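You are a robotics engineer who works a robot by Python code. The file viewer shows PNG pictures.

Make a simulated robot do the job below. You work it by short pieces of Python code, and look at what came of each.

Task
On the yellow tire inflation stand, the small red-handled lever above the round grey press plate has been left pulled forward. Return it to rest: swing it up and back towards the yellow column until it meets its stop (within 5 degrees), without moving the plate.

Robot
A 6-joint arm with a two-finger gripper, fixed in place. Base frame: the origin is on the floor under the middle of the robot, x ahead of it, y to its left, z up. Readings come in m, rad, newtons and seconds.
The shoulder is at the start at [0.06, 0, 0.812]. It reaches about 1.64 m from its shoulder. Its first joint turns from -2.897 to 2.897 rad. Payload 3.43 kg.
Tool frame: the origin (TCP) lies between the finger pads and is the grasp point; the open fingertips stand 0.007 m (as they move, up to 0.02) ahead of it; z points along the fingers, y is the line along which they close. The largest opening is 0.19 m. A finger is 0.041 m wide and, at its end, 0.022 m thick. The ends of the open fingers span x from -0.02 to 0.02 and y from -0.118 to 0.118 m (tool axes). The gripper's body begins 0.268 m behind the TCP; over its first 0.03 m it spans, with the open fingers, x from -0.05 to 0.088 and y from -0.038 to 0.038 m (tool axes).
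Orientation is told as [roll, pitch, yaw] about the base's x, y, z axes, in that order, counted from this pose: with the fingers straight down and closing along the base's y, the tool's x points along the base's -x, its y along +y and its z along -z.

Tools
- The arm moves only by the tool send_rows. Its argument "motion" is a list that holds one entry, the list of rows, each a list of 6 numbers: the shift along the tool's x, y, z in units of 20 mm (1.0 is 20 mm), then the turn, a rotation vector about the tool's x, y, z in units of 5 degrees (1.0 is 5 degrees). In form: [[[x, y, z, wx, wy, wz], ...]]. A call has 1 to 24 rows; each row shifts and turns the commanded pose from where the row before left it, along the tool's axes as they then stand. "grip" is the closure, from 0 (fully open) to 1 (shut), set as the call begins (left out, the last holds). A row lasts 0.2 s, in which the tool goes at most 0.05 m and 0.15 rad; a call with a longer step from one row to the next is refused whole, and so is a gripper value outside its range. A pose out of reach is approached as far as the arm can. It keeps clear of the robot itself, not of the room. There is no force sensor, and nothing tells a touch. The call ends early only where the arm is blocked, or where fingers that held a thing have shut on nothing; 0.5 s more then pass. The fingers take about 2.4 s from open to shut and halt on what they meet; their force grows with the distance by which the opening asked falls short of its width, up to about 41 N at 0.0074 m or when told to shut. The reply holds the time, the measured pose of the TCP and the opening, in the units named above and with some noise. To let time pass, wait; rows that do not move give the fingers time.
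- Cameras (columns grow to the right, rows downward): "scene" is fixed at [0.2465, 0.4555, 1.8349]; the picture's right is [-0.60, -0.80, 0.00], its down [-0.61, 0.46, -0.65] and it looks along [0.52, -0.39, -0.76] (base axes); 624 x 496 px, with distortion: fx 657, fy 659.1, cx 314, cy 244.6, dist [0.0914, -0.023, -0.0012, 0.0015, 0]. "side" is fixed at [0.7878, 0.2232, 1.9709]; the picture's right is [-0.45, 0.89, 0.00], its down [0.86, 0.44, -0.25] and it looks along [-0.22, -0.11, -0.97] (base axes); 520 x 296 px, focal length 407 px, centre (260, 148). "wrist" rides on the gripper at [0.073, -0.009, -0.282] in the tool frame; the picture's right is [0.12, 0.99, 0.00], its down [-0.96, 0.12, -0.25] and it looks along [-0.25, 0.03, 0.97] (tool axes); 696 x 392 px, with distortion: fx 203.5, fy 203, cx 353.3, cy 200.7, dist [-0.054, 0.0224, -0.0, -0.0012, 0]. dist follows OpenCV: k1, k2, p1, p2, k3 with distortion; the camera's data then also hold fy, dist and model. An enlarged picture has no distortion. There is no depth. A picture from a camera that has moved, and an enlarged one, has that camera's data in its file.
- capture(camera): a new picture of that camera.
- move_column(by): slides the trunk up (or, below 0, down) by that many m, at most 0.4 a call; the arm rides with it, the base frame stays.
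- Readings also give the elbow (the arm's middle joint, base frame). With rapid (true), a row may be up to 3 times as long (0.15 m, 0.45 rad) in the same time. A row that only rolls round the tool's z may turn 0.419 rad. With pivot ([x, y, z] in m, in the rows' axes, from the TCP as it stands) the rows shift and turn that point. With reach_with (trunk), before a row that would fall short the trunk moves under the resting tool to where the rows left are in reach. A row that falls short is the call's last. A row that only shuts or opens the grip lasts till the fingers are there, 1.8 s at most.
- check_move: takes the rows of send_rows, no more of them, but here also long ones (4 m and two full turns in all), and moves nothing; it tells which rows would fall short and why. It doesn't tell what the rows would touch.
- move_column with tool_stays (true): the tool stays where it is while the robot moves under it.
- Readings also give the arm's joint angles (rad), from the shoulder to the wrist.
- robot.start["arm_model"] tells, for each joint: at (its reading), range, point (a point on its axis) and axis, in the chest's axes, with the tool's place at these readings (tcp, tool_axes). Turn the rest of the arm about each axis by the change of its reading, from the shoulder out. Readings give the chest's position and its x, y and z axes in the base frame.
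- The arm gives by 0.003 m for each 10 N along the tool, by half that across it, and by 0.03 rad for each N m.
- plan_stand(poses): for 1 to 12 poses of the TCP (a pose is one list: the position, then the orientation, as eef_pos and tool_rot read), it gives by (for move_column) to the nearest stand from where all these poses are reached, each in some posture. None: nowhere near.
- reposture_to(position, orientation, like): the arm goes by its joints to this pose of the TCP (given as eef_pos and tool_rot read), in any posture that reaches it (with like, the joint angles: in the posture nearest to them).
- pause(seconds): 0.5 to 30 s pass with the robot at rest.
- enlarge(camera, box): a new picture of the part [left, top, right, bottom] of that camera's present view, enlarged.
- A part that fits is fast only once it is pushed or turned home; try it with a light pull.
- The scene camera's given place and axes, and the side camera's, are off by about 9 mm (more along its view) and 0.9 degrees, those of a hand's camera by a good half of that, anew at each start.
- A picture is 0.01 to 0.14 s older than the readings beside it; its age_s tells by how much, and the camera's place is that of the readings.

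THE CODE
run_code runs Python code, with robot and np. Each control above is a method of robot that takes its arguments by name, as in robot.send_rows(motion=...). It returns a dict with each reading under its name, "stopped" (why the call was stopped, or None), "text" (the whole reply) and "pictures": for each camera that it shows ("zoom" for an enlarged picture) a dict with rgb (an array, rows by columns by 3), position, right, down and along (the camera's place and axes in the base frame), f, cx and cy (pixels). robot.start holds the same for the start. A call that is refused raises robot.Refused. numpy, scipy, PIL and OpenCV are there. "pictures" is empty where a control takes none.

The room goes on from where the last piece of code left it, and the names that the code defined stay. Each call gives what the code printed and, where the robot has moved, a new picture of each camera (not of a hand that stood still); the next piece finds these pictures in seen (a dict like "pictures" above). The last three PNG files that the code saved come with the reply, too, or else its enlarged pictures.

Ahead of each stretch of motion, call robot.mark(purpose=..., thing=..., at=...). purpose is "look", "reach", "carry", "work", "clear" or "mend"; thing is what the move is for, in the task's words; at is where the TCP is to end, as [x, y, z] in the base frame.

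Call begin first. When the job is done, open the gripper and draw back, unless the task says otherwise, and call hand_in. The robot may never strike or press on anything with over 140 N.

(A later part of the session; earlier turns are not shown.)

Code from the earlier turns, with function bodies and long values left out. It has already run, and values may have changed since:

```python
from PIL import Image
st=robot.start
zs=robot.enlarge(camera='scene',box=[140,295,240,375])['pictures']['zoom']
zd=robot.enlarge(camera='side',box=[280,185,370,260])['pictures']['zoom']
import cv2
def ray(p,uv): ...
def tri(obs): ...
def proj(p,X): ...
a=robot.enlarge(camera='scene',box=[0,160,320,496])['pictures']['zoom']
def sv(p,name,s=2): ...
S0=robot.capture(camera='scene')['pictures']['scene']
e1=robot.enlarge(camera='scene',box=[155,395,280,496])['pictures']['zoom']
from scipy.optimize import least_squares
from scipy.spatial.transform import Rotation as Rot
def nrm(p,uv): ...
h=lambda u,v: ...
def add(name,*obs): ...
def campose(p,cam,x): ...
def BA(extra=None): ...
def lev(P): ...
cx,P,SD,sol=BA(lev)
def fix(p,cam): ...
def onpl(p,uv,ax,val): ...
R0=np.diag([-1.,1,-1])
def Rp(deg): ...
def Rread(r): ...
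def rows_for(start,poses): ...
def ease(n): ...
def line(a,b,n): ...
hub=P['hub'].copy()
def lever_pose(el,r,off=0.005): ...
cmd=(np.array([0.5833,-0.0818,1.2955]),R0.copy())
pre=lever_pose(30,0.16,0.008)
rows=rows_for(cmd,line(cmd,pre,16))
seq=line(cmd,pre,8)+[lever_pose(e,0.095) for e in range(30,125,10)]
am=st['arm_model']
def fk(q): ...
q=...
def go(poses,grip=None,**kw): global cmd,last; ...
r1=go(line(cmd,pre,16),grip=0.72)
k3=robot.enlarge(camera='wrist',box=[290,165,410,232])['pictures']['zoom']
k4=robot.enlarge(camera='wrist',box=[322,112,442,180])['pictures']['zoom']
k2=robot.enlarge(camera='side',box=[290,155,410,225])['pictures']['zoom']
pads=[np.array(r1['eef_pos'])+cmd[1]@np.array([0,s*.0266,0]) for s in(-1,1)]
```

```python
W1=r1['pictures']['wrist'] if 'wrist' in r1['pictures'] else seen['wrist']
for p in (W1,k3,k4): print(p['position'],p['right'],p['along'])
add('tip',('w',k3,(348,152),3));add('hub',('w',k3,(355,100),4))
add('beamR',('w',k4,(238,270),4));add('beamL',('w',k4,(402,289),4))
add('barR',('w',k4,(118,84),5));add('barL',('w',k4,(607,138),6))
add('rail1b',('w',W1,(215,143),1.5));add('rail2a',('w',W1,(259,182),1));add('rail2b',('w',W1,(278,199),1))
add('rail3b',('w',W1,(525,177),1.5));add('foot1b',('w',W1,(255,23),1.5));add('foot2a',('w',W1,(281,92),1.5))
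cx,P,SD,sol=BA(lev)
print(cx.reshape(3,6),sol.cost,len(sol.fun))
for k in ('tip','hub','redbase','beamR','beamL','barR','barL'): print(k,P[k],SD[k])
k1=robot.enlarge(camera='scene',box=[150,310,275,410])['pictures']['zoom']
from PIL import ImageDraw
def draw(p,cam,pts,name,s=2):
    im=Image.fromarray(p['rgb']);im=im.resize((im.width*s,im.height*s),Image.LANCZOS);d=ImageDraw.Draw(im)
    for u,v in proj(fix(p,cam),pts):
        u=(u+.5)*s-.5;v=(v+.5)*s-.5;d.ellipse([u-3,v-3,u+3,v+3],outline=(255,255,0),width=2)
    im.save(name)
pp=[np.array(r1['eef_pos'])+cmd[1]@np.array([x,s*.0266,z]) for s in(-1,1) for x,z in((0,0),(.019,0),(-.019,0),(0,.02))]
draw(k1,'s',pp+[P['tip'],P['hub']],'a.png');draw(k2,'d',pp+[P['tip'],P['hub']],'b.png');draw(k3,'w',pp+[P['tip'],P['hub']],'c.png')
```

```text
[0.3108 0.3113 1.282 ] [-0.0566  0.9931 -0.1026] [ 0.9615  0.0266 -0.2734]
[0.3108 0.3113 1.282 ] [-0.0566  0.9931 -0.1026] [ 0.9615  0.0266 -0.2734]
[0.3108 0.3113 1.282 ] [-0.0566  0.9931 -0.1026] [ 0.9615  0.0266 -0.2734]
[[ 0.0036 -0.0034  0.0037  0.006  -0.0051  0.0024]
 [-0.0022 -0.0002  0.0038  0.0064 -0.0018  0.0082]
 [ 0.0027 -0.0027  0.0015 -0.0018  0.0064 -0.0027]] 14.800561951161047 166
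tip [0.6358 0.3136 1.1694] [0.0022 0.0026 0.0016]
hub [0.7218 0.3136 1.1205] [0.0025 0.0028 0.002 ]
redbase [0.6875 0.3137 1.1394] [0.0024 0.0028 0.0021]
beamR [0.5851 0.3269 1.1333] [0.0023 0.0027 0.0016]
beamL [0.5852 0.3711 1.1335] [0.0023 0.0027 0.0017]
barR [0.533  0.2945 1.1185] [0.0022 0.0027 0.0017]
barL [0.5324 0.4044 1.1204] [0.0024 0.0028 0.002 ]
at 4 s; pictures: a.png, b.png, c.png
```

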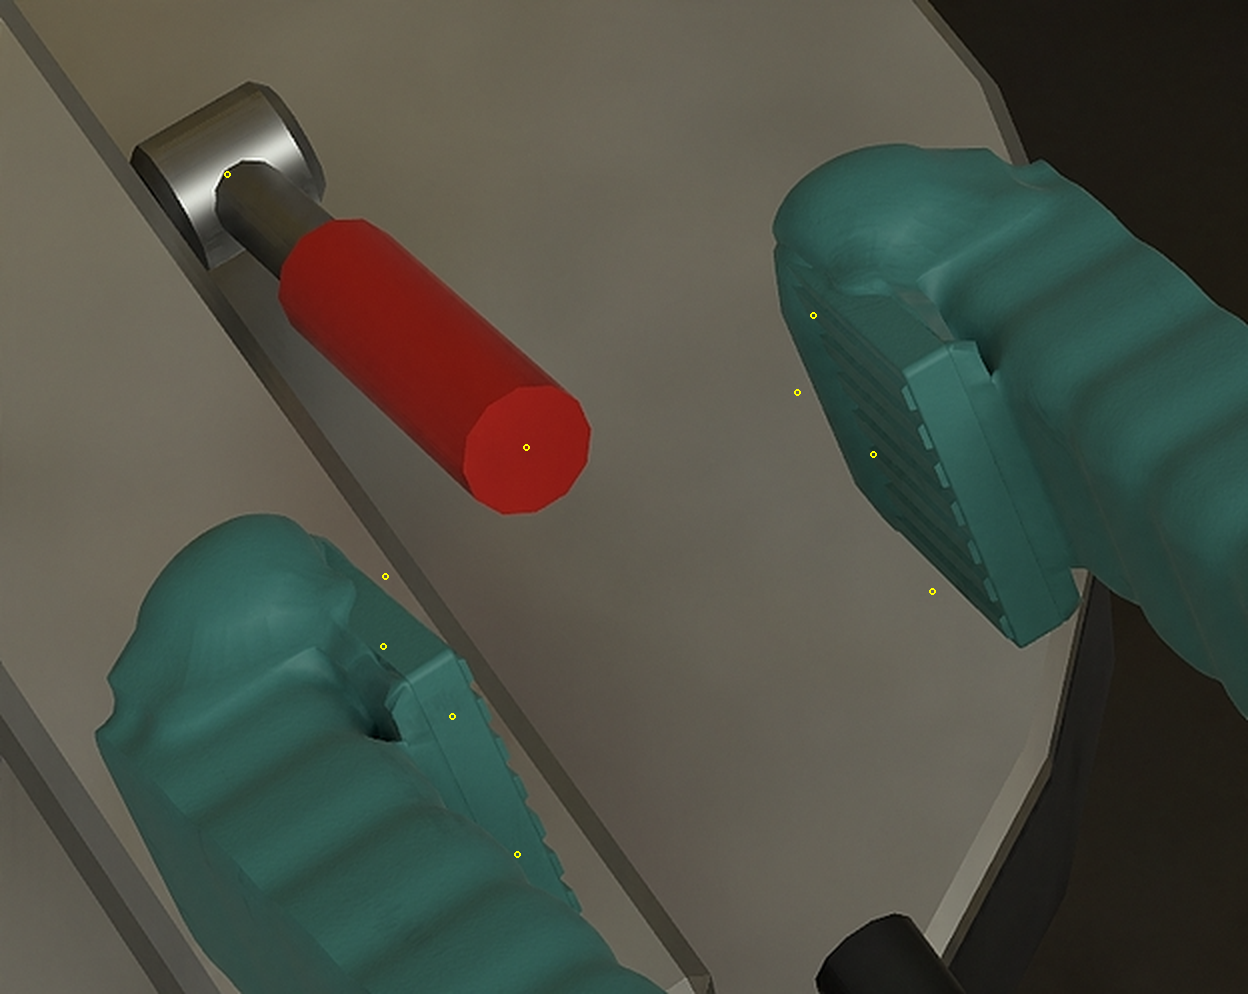

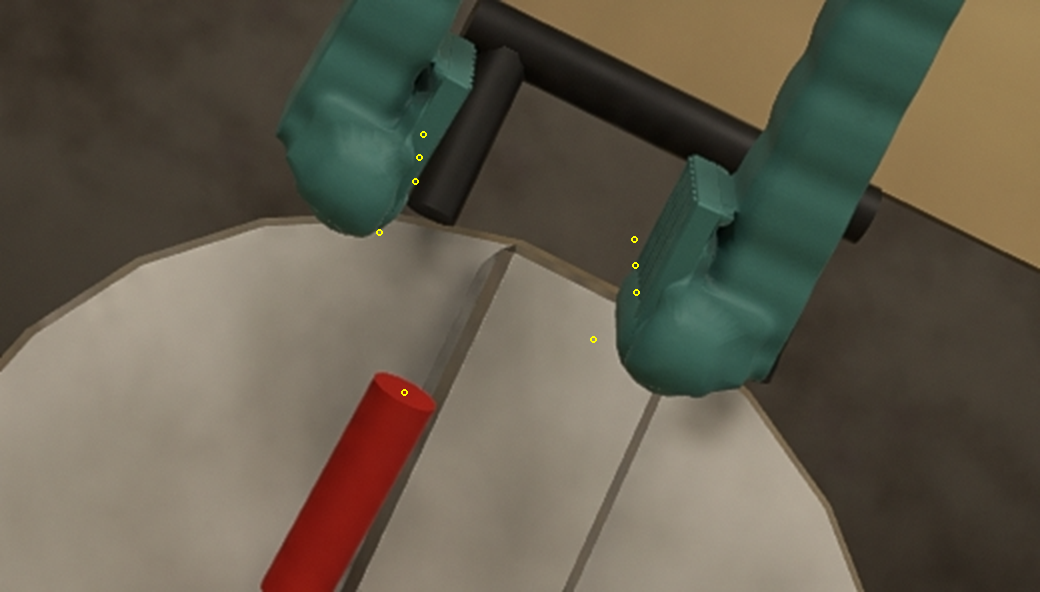

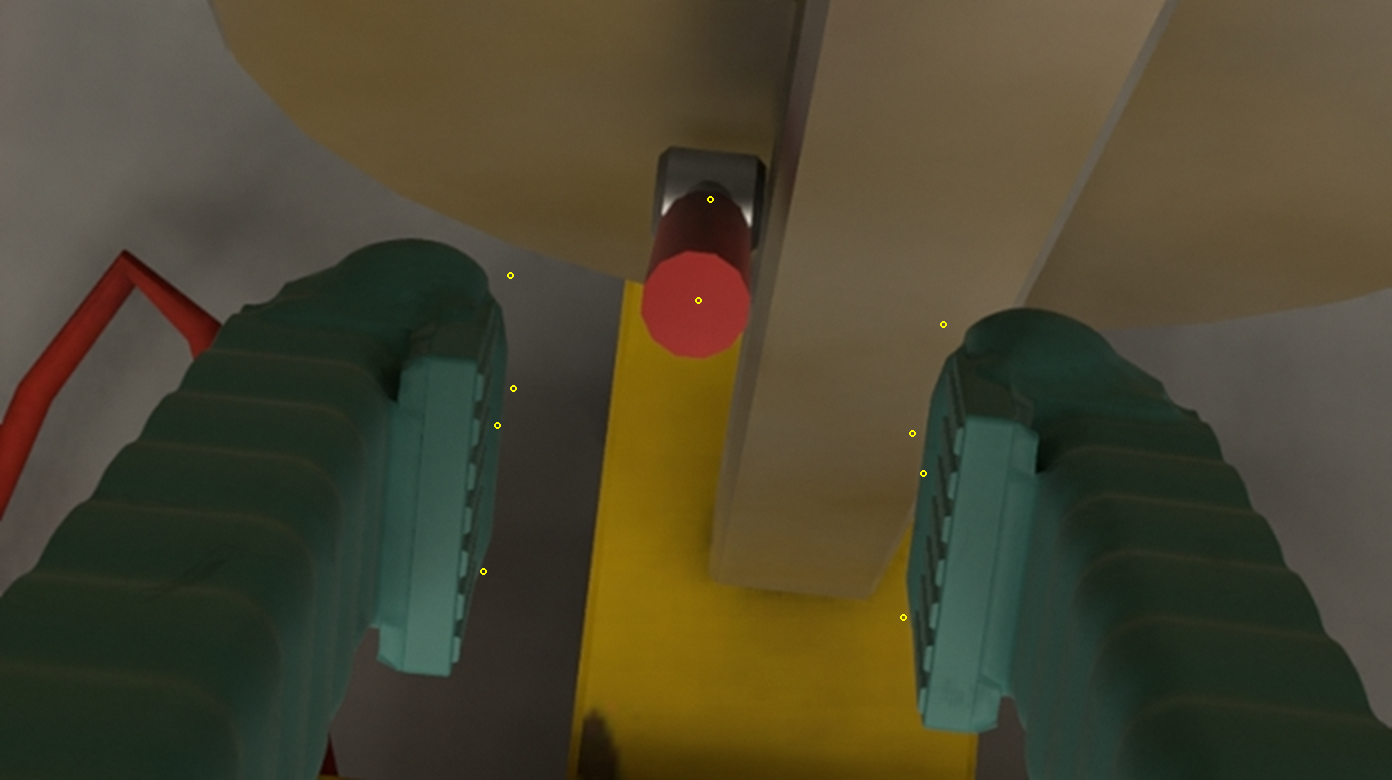

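```python
add('pRu',('s',k1,h(905,374),2),('d',k2,h(472,86),1.5),('w',k3,h(450,675),2))
add('pRl',('s',k1,h(1020,646),2),('d',k2,h(474,48),1.5),('w',k3,h(476,361),2))
add('pLu',('s',k1,h(452,652),2),('d',k2,h(697,203),1.5),('w',k3,h(926,727),2))
add('pLl',('d',k2,h(692,156),1.5),('w',k3,h(965,419),2))
t1=(np.array(r1['eef_pos'])+cmd[0])/2;R1=cmd[1].copy()
def ex(P):
    m=R1.T@(np.mean([P[k] for k in('pRu','pRl','pLu','pLl')],0)-t1)
    return lev(P)+[m[0]/.0005,m[1]/.0005]
cx,P,SD,sol=BA(ex)
print(cx.reshape(3,6),sol.cost,len(sol.fun))
for k in ('tip','hub','redbase','beamR','beamL','barR','barL'): print(k,P[k],SD[k])
for k in('pRu','pRl','pLu','pLl'): print(k,R1.T@(P[k]-t1))
v=P['tip']-P['hub'];print(np.linalg.norm(v),np.degrees(np.arctan2(v[2],-v[0])))
Sf=fix(S0,'s');zt=P['beamR'][2]
print('beam back',onpl(Sf,h(141,403),2,zt),onpl(Sf,h(83,428),2,zt))
print('beam back w',onpl(fix(k3,'w'),(364,292),2,zt),onpl(fix(k3,'w'),(433,299),2,zt))
print('gauge',tri([(Sf,h(233,87)),(fix(W1,'w'),(306,292))]),'knob',tri([(Sf,h(72,298)),(fix(W1,'w'),(355,257))]))
```

```text
[[ 0.0048 -0.0016  0.0032  0.008  -0.0074  0.0047]
 [-0.0014 -0.0012  0.0051  0.0035 -0.0015  0.0096]
 [ 0.0034 -0.006   0.0015 -0.0042  0.009  -0.002 ]] 18.18836442666241 190
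tip [0.6317 0.3127 1.1671] [0.0014 0.0006 0.001 ]
hub [0.7177 0.3127 1.1178] [0.0018 0.001  0.0015]
redbase [0.6834 0.3128 1.137 ] [0.0017 0.001  0.0017]
beamR [0.5809 0.326  1.1312] [0.0014 0.0007 0.0011]
beamL [0.581  0.3701 1.1313] [0.0015 0.0007 0.0012]
barR [0.5287 0.2935 1.1166] [0.0014 0.0008 0.0013]
barL [0.5281 0.4033 1.1185] [0.0017 0.001  0.0016]
pRu [-0.0186 -0.0271 -0.0278]
pRl [ 0.0183 -0.0274 -0.027 ]
pLu [-0.0185  0.0274 -0.0272]
pLl [ 0.018  0.027 -0.027]
0.09911719993743855 29.8096049167332
beam back [0.9869 0.3269 1.1312] [0.9877 0.3694 1.1312]
beam back w [0.9929 0.33   1.1312] [0.9909 0.3711 1.1312]
gauge (array([0.9323, 0.2203, 1.3792]), [0.0, 0.0]) knob (array([0.9499, 0.3482, 1.2688]), [0.0009, 0.0009])
at 4 s; pictures: none, as the robot has not moved
```

```python
hub=np.array([0.718,0.3127,1.118])
RG,OFF=0.089,0.003
g=lever_pose(30,RG,OFF)
robot.mark(purpose='reach',thing='red-handled lever',at=[float(v) for v in g[0]])
r2=go(line(cmd,g,7),grip=0.82)
r3=go([cmd],grip=0.9355)
m3=robot.enlarge(camera='wrist',box=[290,165,410,232])['pictures']['zoom']
m1=robot.enlarge(camera='scene',box=[135,290,260,390])['pictures']['zoom']
m2=robot.enlarge(camera='side',box=[270,185,390,255])['pictures']['zoom']
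```

```text
clock: 5.8
eef_pos: [0.6423, 0.3135, 1.1658]
tool_rot: [0.003, -1.043, -0.006]
width: 0.0344
joint angles: [-0.951, -0.223, 0.0, 2.159, -1.18, 0.867, 1.621]
elbow: [-0.0069, -0.0915, 1.512]
joints allow a turn about the tool's z of: [1.396, -4.538]
trunk travel left (down, up): [-0.187, 0.053]
chest position: [0.0002, -0.0002, 0.8116]
chest axes: [[1.0, 0.0, 0.0], [0.0, 1.0, -0.0001], [0.0, 0.0001, 1.0]]
err [-0.0001  0.0008  0.0007] [ 0.0015  0.0042 -0.0034]
clock: 6.7
eef_pos: [0.6421, 0.3141, 1.1653]
tool_rot: [0.003, -1.043, -0.006]
width: 0.0148
joint angles: [-0.953, -0.223, 0.0, 2.159, -1.18, 0.867, 1.623]
elbow: [-0.0069, -0.0915, 1.512]
joints allow a turn about the tool's z of: [1.396, -4.538]
trunk travel left (down, up): [-0.187, 0.053]
chest position: [0.0002, -0.0001, 0.8116]
chest axes: [[1.0, 0.0002, 0.0], [-0.0002, 1.0, -0.0002], [0.0, 0.0002, 1.0]]
err [-0.0003  0.0014  0.0002] [ 0.0015  0.0042 -0.0034]
at 7 s; pictures: scene, wrist, side, 028_zoom.png, 029_zoom.png, 030_zoom.png
```

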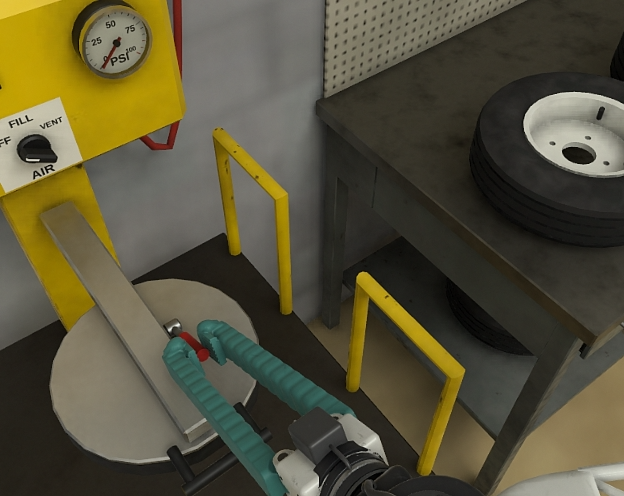

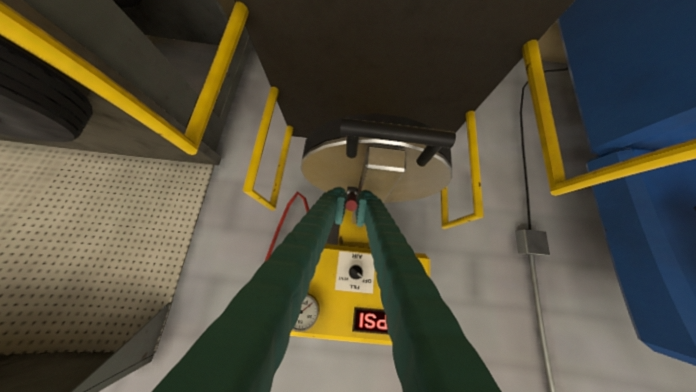

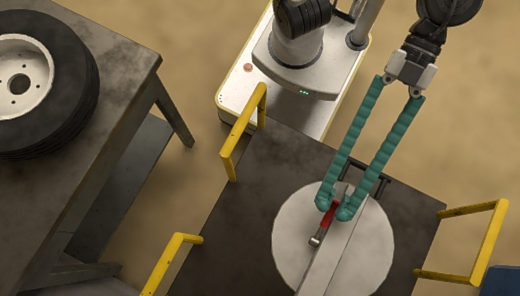

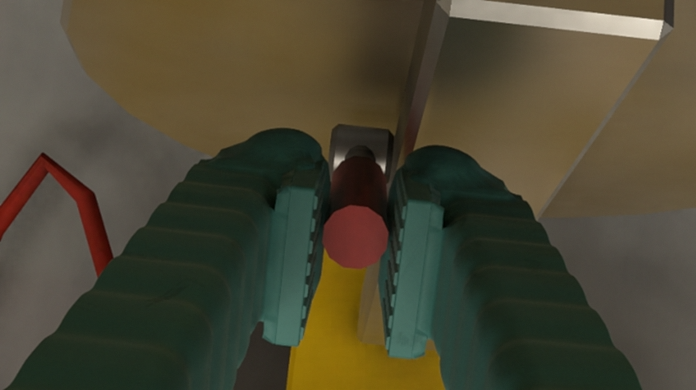

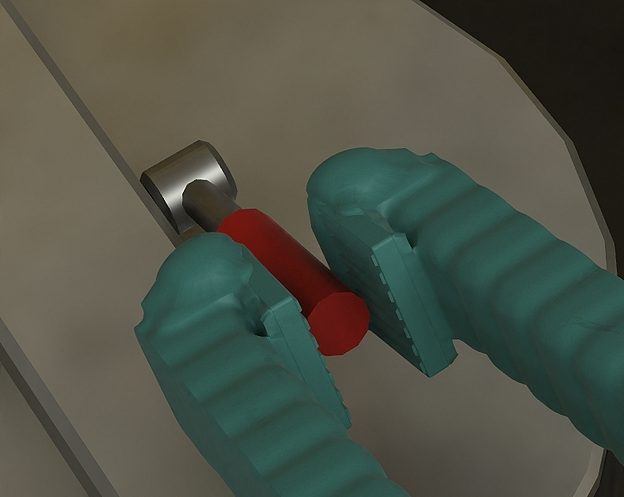

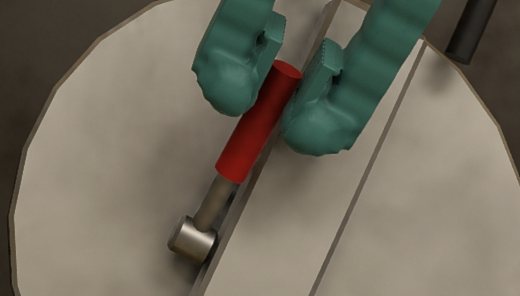

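```python
hub[1]=0.3137
def arc(e0,e1,n): return [lever_pose(e0+(e1-e0)*s,RG,OFF) for s in ease(n)]
ps=arc(30,70,12)
robot.mark(purpose='work',thing='red-handled lever',at=[float(v) for v in ps[-1][0]])
r4=go(ps)
def looks():
    return (robot.enlarge(camera='wrist',box=[290,165,410,232])['pictures']['zoom'],
      robot.enlarge(camera='scene',box=[115,250,240,350])['pictures']['zoom'],
      robot.enlarge(camera='side',box=[270,200,390,270])['pictures']['zoom'])
L4=looks()
```

```text
clock: 9.4
eef_pos: [0.69, 0.3136, 1.2058]
tool_rot: [0.004, -0.346, 0.0]
width: 0.0148
joint angles: [-0.567, 0.033, 0.0, 1.478, -0.183, 1.335, 0.583]
elbow: [0.1201, 0.0373, 1.5182]
joints allow a turn about the tool's z of: [2.269, -3.491]
trunk travel left (down, up): [-0.187, 0.053]
chest position: [0.0002, -0.0002, 0.8117]
chest axes: [[1.0, 0.0001, 0.0], [-0.0001, 1.0, -0.0001], [0.0, 0.0001, 1.0]]
err [-0.0004 -0.0001  0.0031] [0.0038 0.0031 0.0014]
at 9 s; pictures: scene, wrist, side, 033_zoom.png, 034_zoom.png, 035_zoom.png
```

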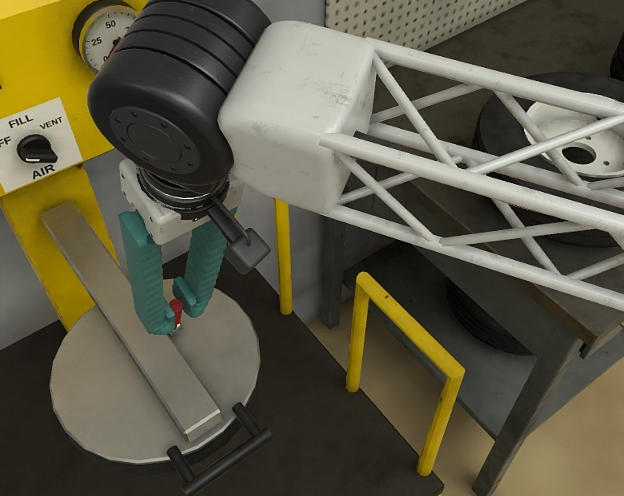

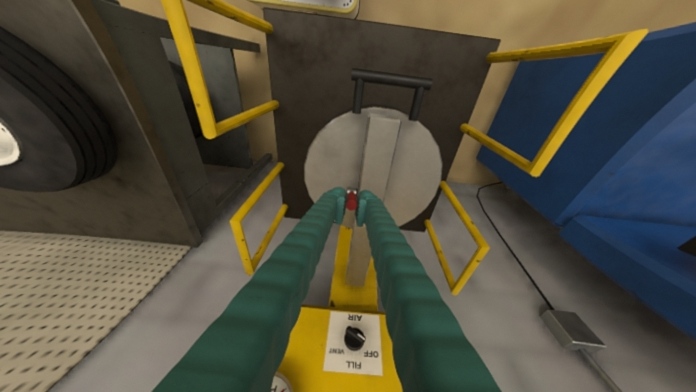

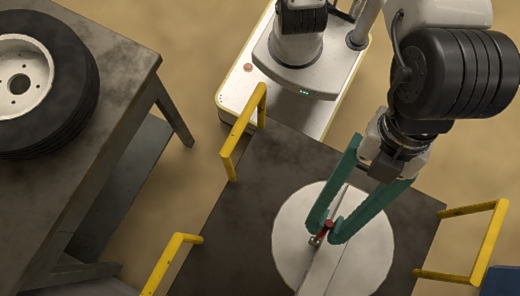

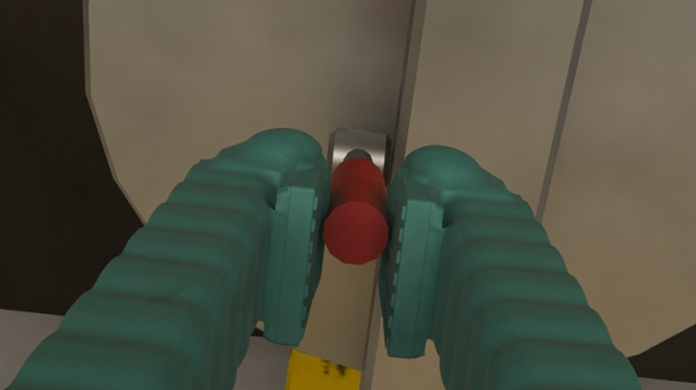

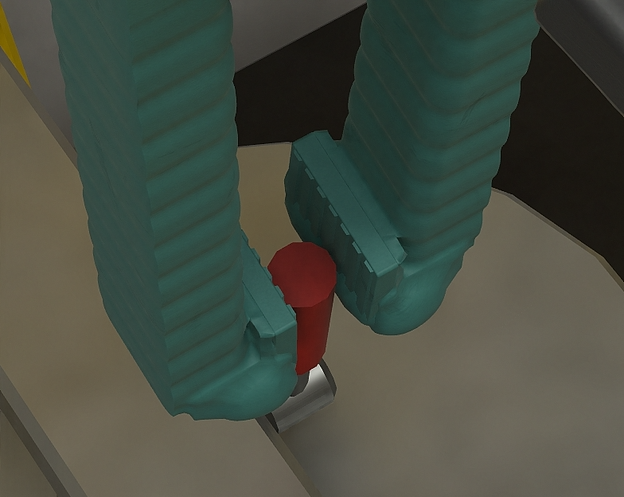

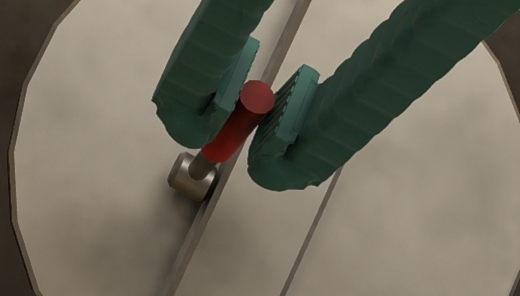

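```python
add('tip70',('w',L4[0],(356,233),3),('s',L4[1],(302,274),2),('d',L4[2],(257,97),1.5))
add('hub',('w',L4[0],(358,158),4),('w',m3,(361,153),4));add('tip',('w',m3,(355.5,237),3))
cx,P,SD,sol=BA(ex)
print(cx.reshape(3,6),sol.cost,len(sol.fun))
for k in ('tip','tip70','hub','beamR'): print(k,P[k],SD[k])
for k in('tip','tip70'):
    v=P[k]-P['hub'];print(np.linalg.norm(v),np.degrees(np.arctan2(v[2],-v[0])))
for r,k in((r3,'tip'),(r4,'tip70')):
    print('in tool',Rread(r).T@(P[k]-r['eef_pos']),Rread(r).T@(P['hub']-r['eef_pos']),np.linalg.norm(P['hub']-r['eef_pos']))
n1=robot.enlarge(camera='scene',box=[155,395,280,496])['pictures']['zoom']
def gray(p): return cv2.cvtColor(p['rgb'],cv2.COLOR_RGB2GRAY).astype(np.float32)
print('plate shift px',cv2.phaseCorrelate(gray(e1),gray(n1)))
```

```text
[[ 0.0039 -0.0022  0.0031  0.0087 -0.0086  0.0048]
 [-0.0018 -0.0013  0.0049  0.0035 -0.0018  0.0083]
 [ 0.0036 -0.0057  0.0015 -0.0054  0.0098 -0.0027]] 19.960260092106232 202
tip [0.632  0.3126 1.1665] [0.0009 0.0006 0.0008]
tip70 [0.682  0.3127 1.2089] [0.001  0.0007 0.0013]
hub [0.718  0.3125 1.1166] [0.0012 0.0008 0.0013]
beamR [0.5811 0.3259 1.1308] [0.001  0.0007 0.0009]
0.09944731151122749 30.13753183435089
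0.09916185630760843 68.71003571600804
in tool [ 0.0041 -0.0015 -0.0094] [ 0.0039 -0.0014  0.0901] 0.09019263671887288
in tool [ 0.0065 -0.0009 -0.0057] [ 0.004  -0.0015  0.0934] 0.09353540193772313
plate shift px ((0.4868451959207505, 0.37217315617547797), 0.9340767826171875)
at 9 s; pictures: 037_zoom.png
```

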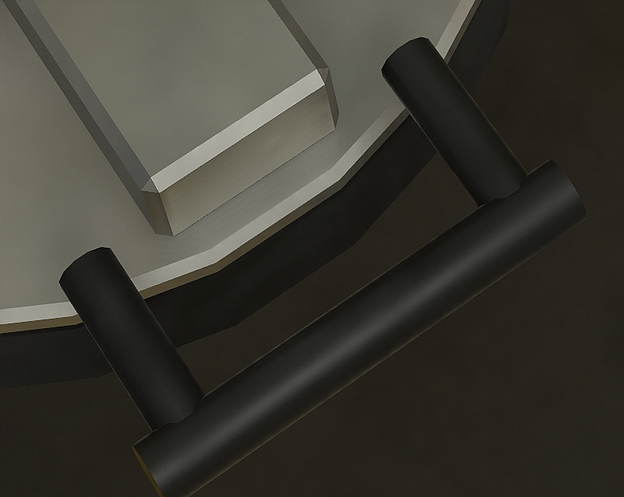

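```python
loc={k:R1.T@(P[k]-t1) for k in('pRu','pRl','pLu','pLl')}
for r,obs in((r3,{'pRl':[(m1,'s',(429,376)),(m2,'d',(286,19))],'pRu':[(m1,'s',(372,246)),(m2,'d',(283,38))]}),(r4,{'pRl':[(L4[1],'s',(378,277)),(L4[2],'d',(260,41))],'pRu':[(L4[1],'s',(293,144))],'pLl':[(L4[1],'s',(297,320)),(L4[2],'d',(304,65))]})):
    for k,o in obs.items():
        X=np.array(r['eef_pos'])+Rread(r)@(loc[k]*[1,0.0105/0.027,1]+[0,0,.002])
        print(k,X,[(proj(fix(p,c),X)[0].round(1),uv) for p,c,uv in o])
        if len(o)>1: print('    tri',tri([(fix(p,c),uv) for p,c,uv in o]))
print(fk(np.array(r4['joint angles']))[0],fk(np.array(r3['joint angles']))[0])
print(robot.capture(camera='wrist')['text'])
```

```text
pRl [0.6114 0.3036 1.162 ] [(array([419.9, 375.4]), (429, 376)), (array([285.5,  22.6]), (286, 19))]
    tri (array([0.6097, 0.3025, 1.1627]), [0.0004, 0.0004])
pRu [0.6293 0.3035 1.1942] [(array([363.7, 247.7]), (372, 246)), (array([282. ,  47.3]), (283, 38))]
    tri (array([0.6262, 0.3022, 1.1978]), [0.0005, 0.0005])
pRl [0.6644 0.3028 1.2229] [(array([369.8, 268.8]), (378, 277)), (array([258.5,  46.8]), (260, 41))]
    tri (array([0.6617, 0.3024, 1.2223]), [0.0, 0.0])
pRu [0.6988 0.3029 1.2362] [(array([284.8, 135.2]), (293, 144))]
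pLl [0.6647 0.324  1.2231] [(array([285.9, 314.2]), (297, 320)), (array([303.1,  70.4]), (304, 65))]
    tri (array([0.6622, 0.3231, 1.2228]), [0.0004, 0.0004])
[0.69   0.3139 1.2052] [0.6422 0.314  1.1653]
taken
at 9 s; pictures: none, as the robot has not moved
```

```python
def redmask(p):
    a=p['rgb'].astype(int);return (a[...,0]>1.6*a[...,1])&(a[...,0]>1.5*a[...,2])&(a[...,0]>45)
def tiprow(p):
    m=redmask(p)[:,335:378];r=np.where(m.sum(1)>8)[0];return r.max()
print(tiprow(m3),tiprow(L4[0]))
ps=arc(70,83,5)
robot.mark(purpose='work',thing='red-handled lever',at=[float(v) for v in ps[-1][0]])
r5=go(ps)
L5=looks();print(tiprow(L5[0]))
```

```text
268 263
clock: 10.7
eef_pos: [0.7097, 0.3141, 1.209]
tool_rot: [0.007, -0.12, 0.003]
width: 0.0148
joint angles: [-0.478, 0.183, 0.0, 1.241, -0.047, 1.607, 0.469]
elbow: [0.2161, 0.082, 1.4984]
joints allow a turn about the tool's z of: [2.443, -3.491]
trunk travel left (down, up): [-0.187, 0.053]
chest position: [0.0002, -0.0002, 0.8118]
chest axes: [[1.0, -0.0001, -0.0001], [0.0001, 1.0, 0.0], [0.0001, 0.0, 1.0]]
err [-0.0004  0.0004  0.0023] [0.0069 0.0022 0.0038]
262
at 11 s; pictures: scene, wrist, side, 040_zoom.png, 041_zoom.png, 042_zoom.png
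```

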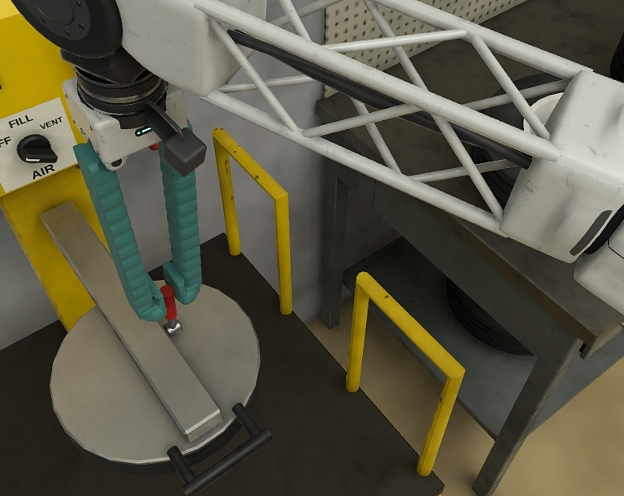

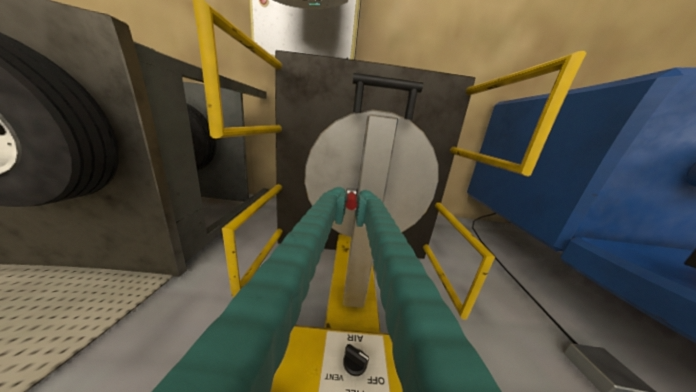

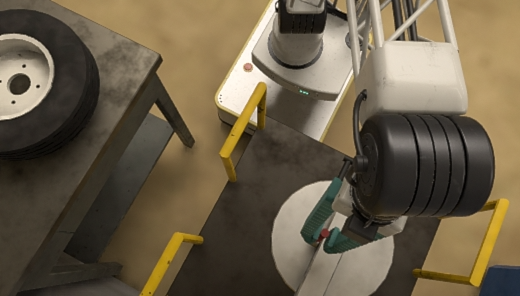

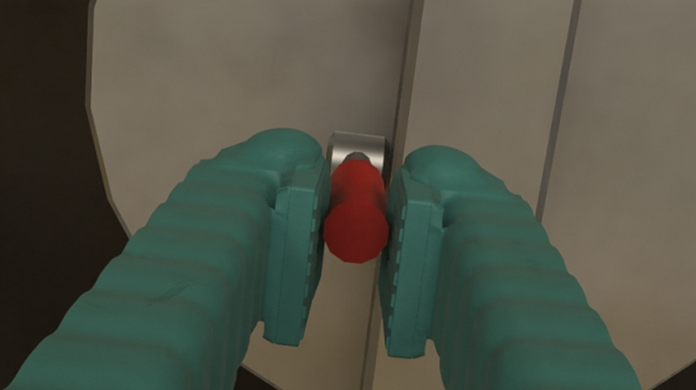

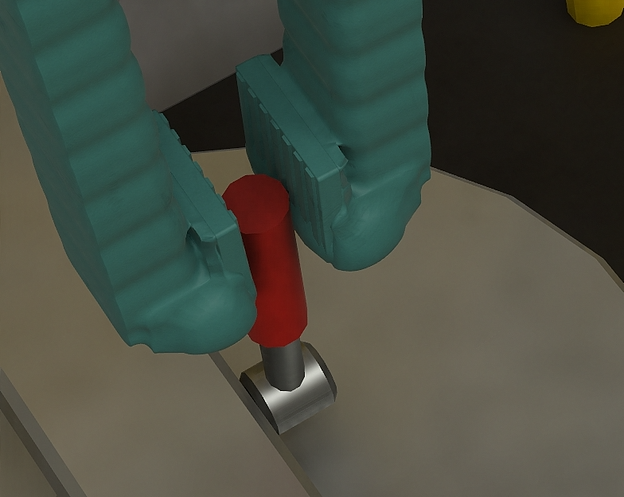

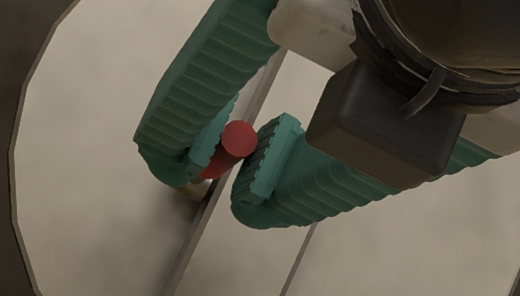

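```python
def ang(p,c,uv):
    es=np.arange(20,150,.05);e=np.radians(es)
    X=P['hub']+0.0993*np.c_[-np.cos(e),0*e,np.sin(e)]
    d=np.linalg.norm(proj(fix(p,c),X)-uv,axis=1);i=d.argmin();return round(es[i],2),round(d[i],1)
print(ang(L5[1],'s',(256,204)),ang(L5[2],'d',(239,138)))
ps=arc(83,95,5)
robot.mark(purpose='work',thing='red-handled lever',at=[float(v) for v in ps[-1][0]])
r6=go(ps)
L6=looks();print(tiprow(L6[0]))
```

```text
(np.float64(80.55), np.float64(1.1)) (np.float64(80.8), np.float64(0.7))
clock: 12.0
eef_pos: [0.7255, 0.3143, 1.2082]
tool_rot: [0.006, 0.089, 0.008]
width: 0.0148
joint angles: [-0.417, 0.337, 0.0, 1.014, 0.042, 1.869, 0.421]
elbow: [0.3157, 0.1121, 1.4643]
joints allow a turn about the tool's z of: [2.443, -3.316]
trunk travel left (down, up): [-0.187, 0.053]
chest position: [-0.0002, -0.0002, 0.8117]
chest axes: [[1.0, 0.0005, 0.0002], [-0.0005, 1.0, -0.0001], [-0.0002, 0.0001, 1.0]]
err [-0.0032  0.0006  0.0018] [0.006  0.0018 0.0075]
257
at 12 s; pictures: scene, wrist, side, 045_zoom.png, 046_zoom.png, 047_zoom.png
```

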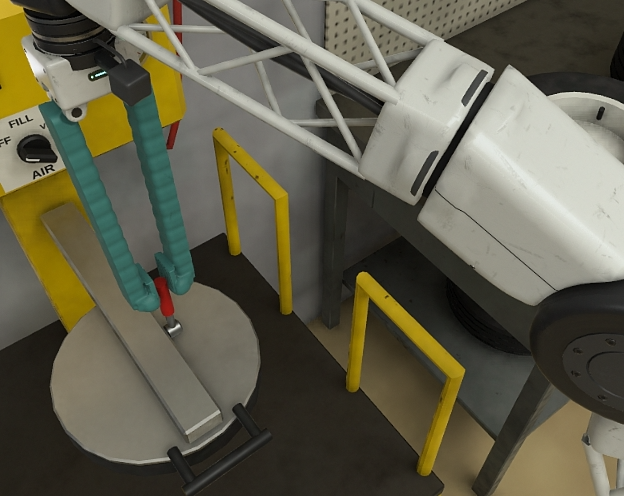

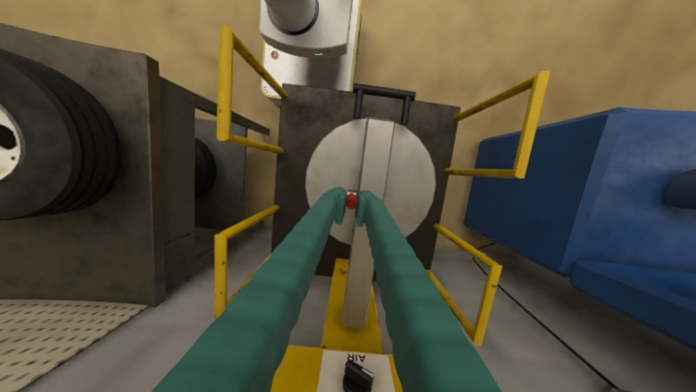

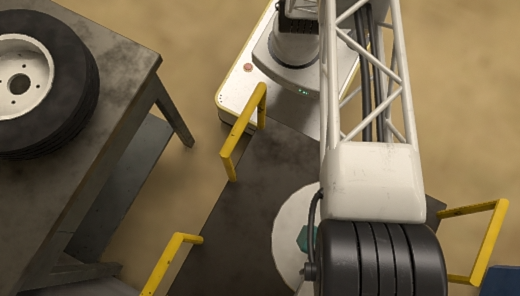

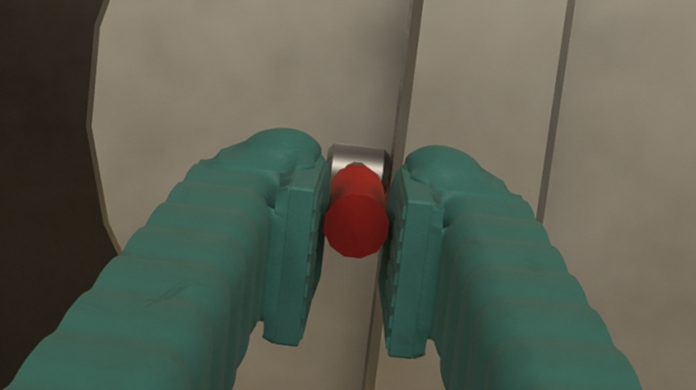

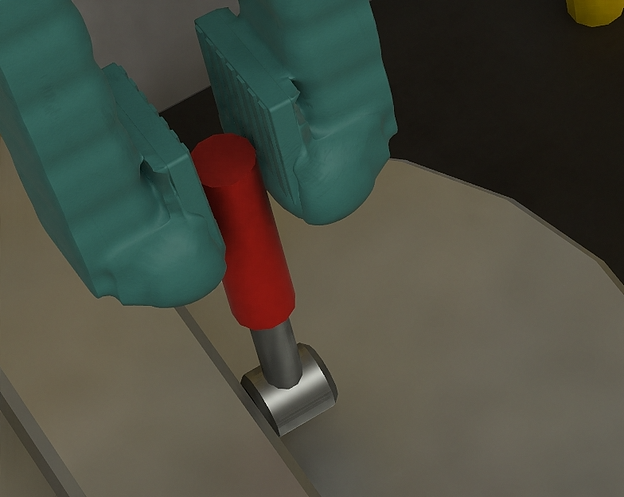

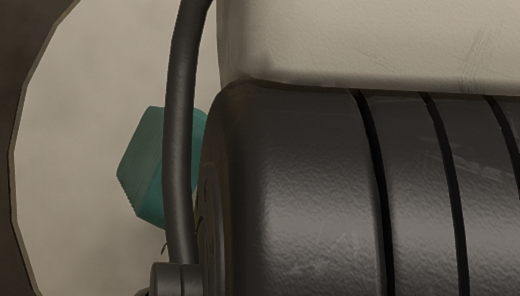

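```python
print(ang(L6[1],'s',(224,161)), 'start',ang(zs,'s',(391.5,373)),'70:',ang(L4[1],'s',(302,274)))
n2=robot.enlarge(camera='scene',box=[155,395,280,496])['pictures']['zoom']
print('plate shift px',cv2.phaseCorrelate(gray(e1),gray(n2)))
```

```text
(np.float64(88.9), np.float64(2.2)) start (np.float64(30.05), np.float64(0.2)) 70: (np.float64(68.65), np.float64(1.0))
plate shift px ((1.3899090667899827, 4.091259382867037), 0.8239498394042969)
at 12 s; pictures: 049_zoom.png
```

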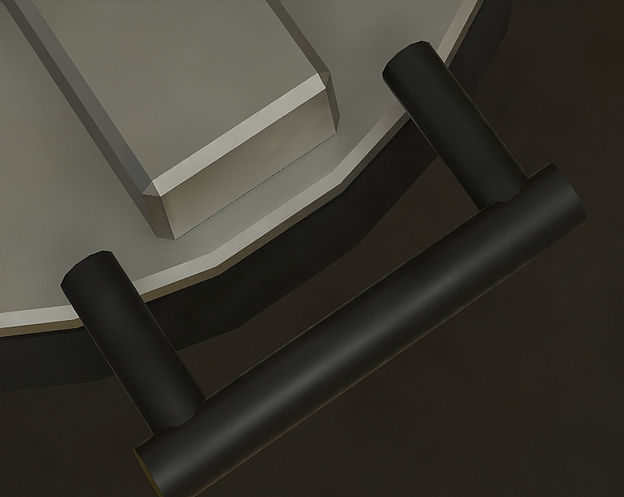

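```python
a2=robot.enlarge(camera='scene',box=[0,160,320,496])['pictures']['zoom']
def shift(p,q,box):
    l,t,r,b=box
    A=cv2.GaussianBlur(gray(p),(0,0),1);B=cv2.GaussianBlur(gray(q),(0,0),1)
    W=np.eye(2,3,dtype=np.float32)
    cc,W=cv2.findTransformECC(A[t:b,l:r].copy(),B[t:b,l:r].copy(),W,cv2.MOTION_TRANSLATION)
    return W[:,2].round(2),round(cc,3)
for n,bx in dict(railfoot=(495,310,560,365),railtop=(515,150,580,210),foot2=(400,200,450,245),beamfront=(265,365,335,425),bar=(350,370,420,430),beamback=(55,55,110,110),plateL=(65,300,130,430)).items():
    print(n,shift(a,a2,bx))
print('hub L5-L6',shift(L5[1],L6[1],(235,395,350,450)),'L4-L5 rim',shift(L4[1],L5[1],(480,170,620,300)),'L5-L6 rim',shift(L5[1],L6[1],(480,170,620,300)),'foot',shift(L5[1],L6[1],(550,0,624,45)))
q=fix(n2,'s');print(proj(q,P['beamR']+[0,0,-.001])-proj(q,P['beamR']),proj(q,P['beamR']+[-.001,0,0])-proj(q,P['beamR']))
```

```text
railfoot (array([0.13, 0.11], dtype=float32), 0.998)
railtop (array([ 0.05, -0.07], dtype=float32), 0.999)
foot2 (array([0.18, 0.08], dtype=float32), 0.998)
beamfront (array([0.39, 1.27], dtype=float32), 0.983)
bar (array([0.23, 1.23], dtype=float32), 0.941)
beamback (array([-0.  ,  1.49], dtype=float32), 0.776)
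plateL (array([0.76, 1.33], dtype=float32), 0.999)
hub L5-L6 (array([0.64, 2.44], dtype=float32), 0.966) L4-L5 rim (array([0.3 , 1.62], dtype=float32), 0.988) L5-L6 rim (array([0.39, 2.61], dtype=float32), 0.999) foot (array([ 0.09, -0.01], dtype=float32), 0.999)
[[0.4361 1.9557]] [[2.3023 3.2275]]
at 12 s; pictures: 050_zoom.png
```

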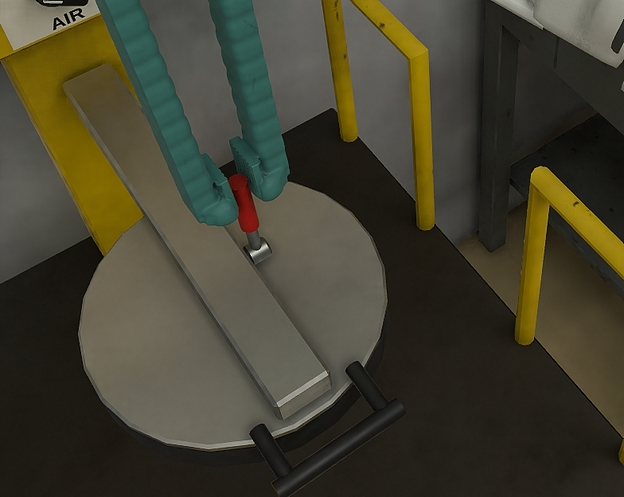

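```python
hub0=P['hub'].copy();P['hub']=hub0+[0,0,-.002]
print('angle with sink allowed for',ang(L6[1],'s',(224,161)))
end=(np.array([0.62,0.30,1.32]),Rp(12))
robot.mark(purpose='clear',thing='red-handled lever',at=[float(v) for v in end[0]])
r7=go([cmd],grip=0.82)
p0=cmd[0].copy();c1=p0+[0,0,0.08]
ps=[((1-s)**2*p0+2*s*(1-s)*c1+s*s*end[0],Rp(-5+17*s)) for s in ease(10)]
r8=go(ps,grip=0.0)
f1=robot.enlarge(camera='scene',box=[115,250,240,350])['pictures']['zoom']
f2=robot.enlarge(camera='side',box=[270,200,390,270])['pictures']['zoom']
f3=robot.enlarge(camera='wrist',box=[305,150,425,217])['pictures']['zoom']
```

```text
angle with sink allowed for (np.float64(89.7), np.float64(0.3))
clock: 13.0
eef_pos: [0.729, 0.314, 1.2061]
tool_rot: [0.004, 0.089, 0.001]
width: 0.0343
joint angles: [-0.415, 0.342, 0.0, 1.011, 0.044, 1.868, 0.426]
elbow: [0.3198, 0.1127, 1.4649]
joints allow a turn about the tool's z of: [2.443, -3.316]
trunk travel left (down, up): [-0.187, 0.053]
chest position: [0.0004, -0.0001, 0.8116]
chest axes: [[1.0, -0.0001, -0.0001], [0.0001, 1.0, -0.0002], [0.0001, 0.0002, 1.0]]
err [ 0.0003  0.0003 -0.0003] [0.004  0.0017 0.0006]
clock: 15.5
eef_pos: [0.6216, 0.3006, 1.3205]
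tool_rot: [0.0, -0.212, -0.004]
width: 0.1898
joint angles: [-0.565, 0.061, 0.0, 1.18, -0.115, 1.719, 0.543]
elbow: [0.1396, 0.0489, 1.5137]
joints allow a turn about the tool's z of: [2.443, -3.491]
trunk travel left (down, up): [-0.187, 0.053]
chest position: [0.0003, -0.0001, 0.8116]
chest axes: [[1.0, 0.0, -0.0001], [0.0, 1.0, -0.0001], [0.0001, 0.0001, 1.0]]
err [0.0016 0.0006 0.0005] [-0.     -0.0026 -0.004 ]
at 15 s; pictures: scene, wrist, side, 053_zoom.png, 054_zoom.png, 055_zoom.png
```

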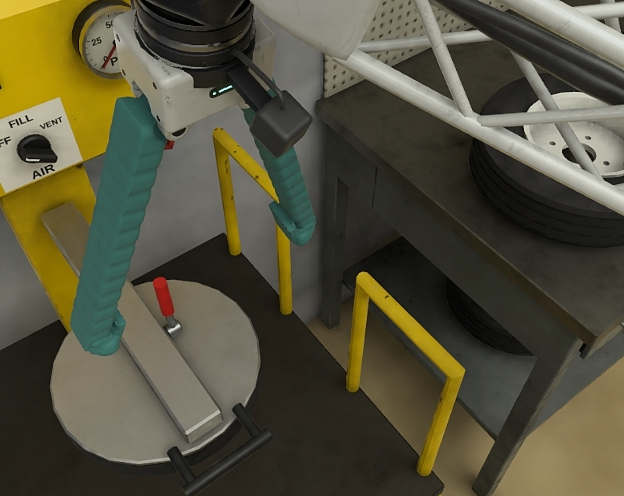

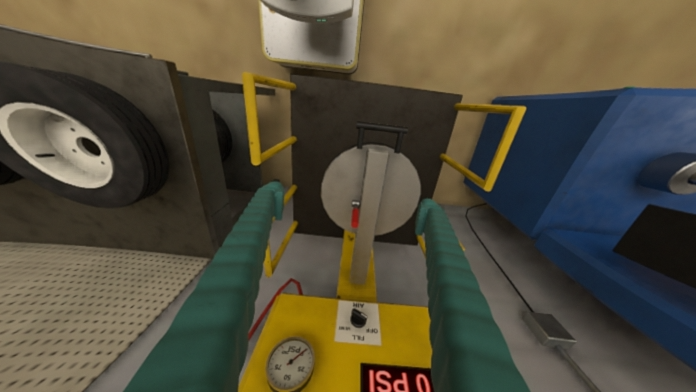

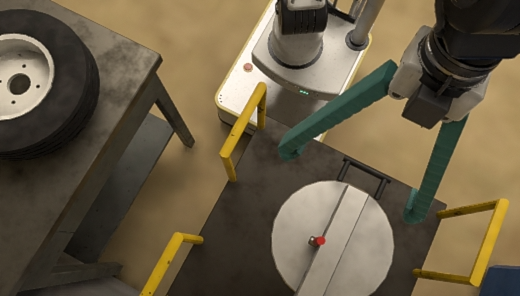

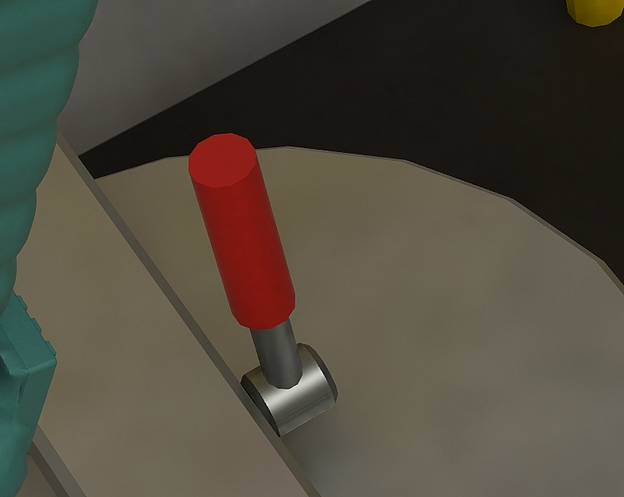

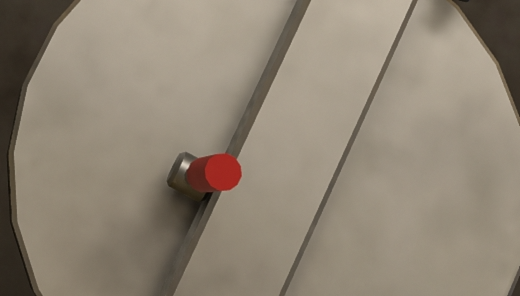

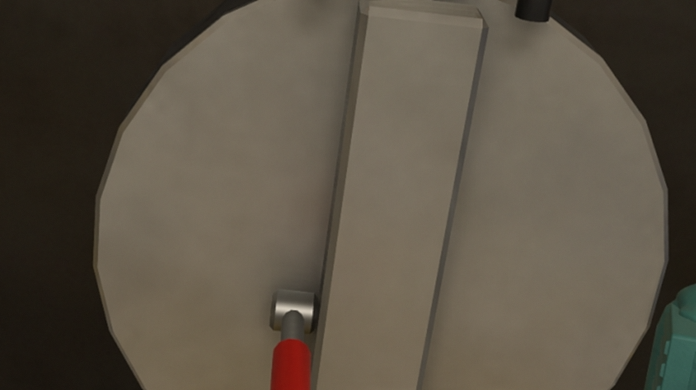

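```python
print(ang(f1,'s',(223,160)),ang(f2,'d',(223,172)))
n3=robot.enlarge(camera='scene',box=[155,395,280,496])['pictures']['zoom']
print('plate shift px',shift(e1,n3,(100,40,360,260)),shift(n2,n3,(100,40,360,260)))
```

```text
(np.float64(89.95), np.float64(0.5)) (np.float64(90.05), np.float64(0.9))
plate shift px (array([1.12, 4.18], dtype=float32), 0.996) (array([-0.01,  0.03], dtype=float32), 0.99)
at 15 s; pictures: 057_zoom.png
```

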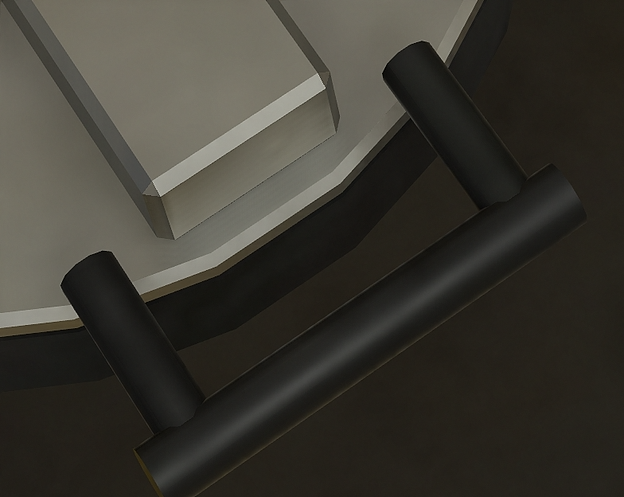

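Request:
hand_in()

```text
Handed in.
```

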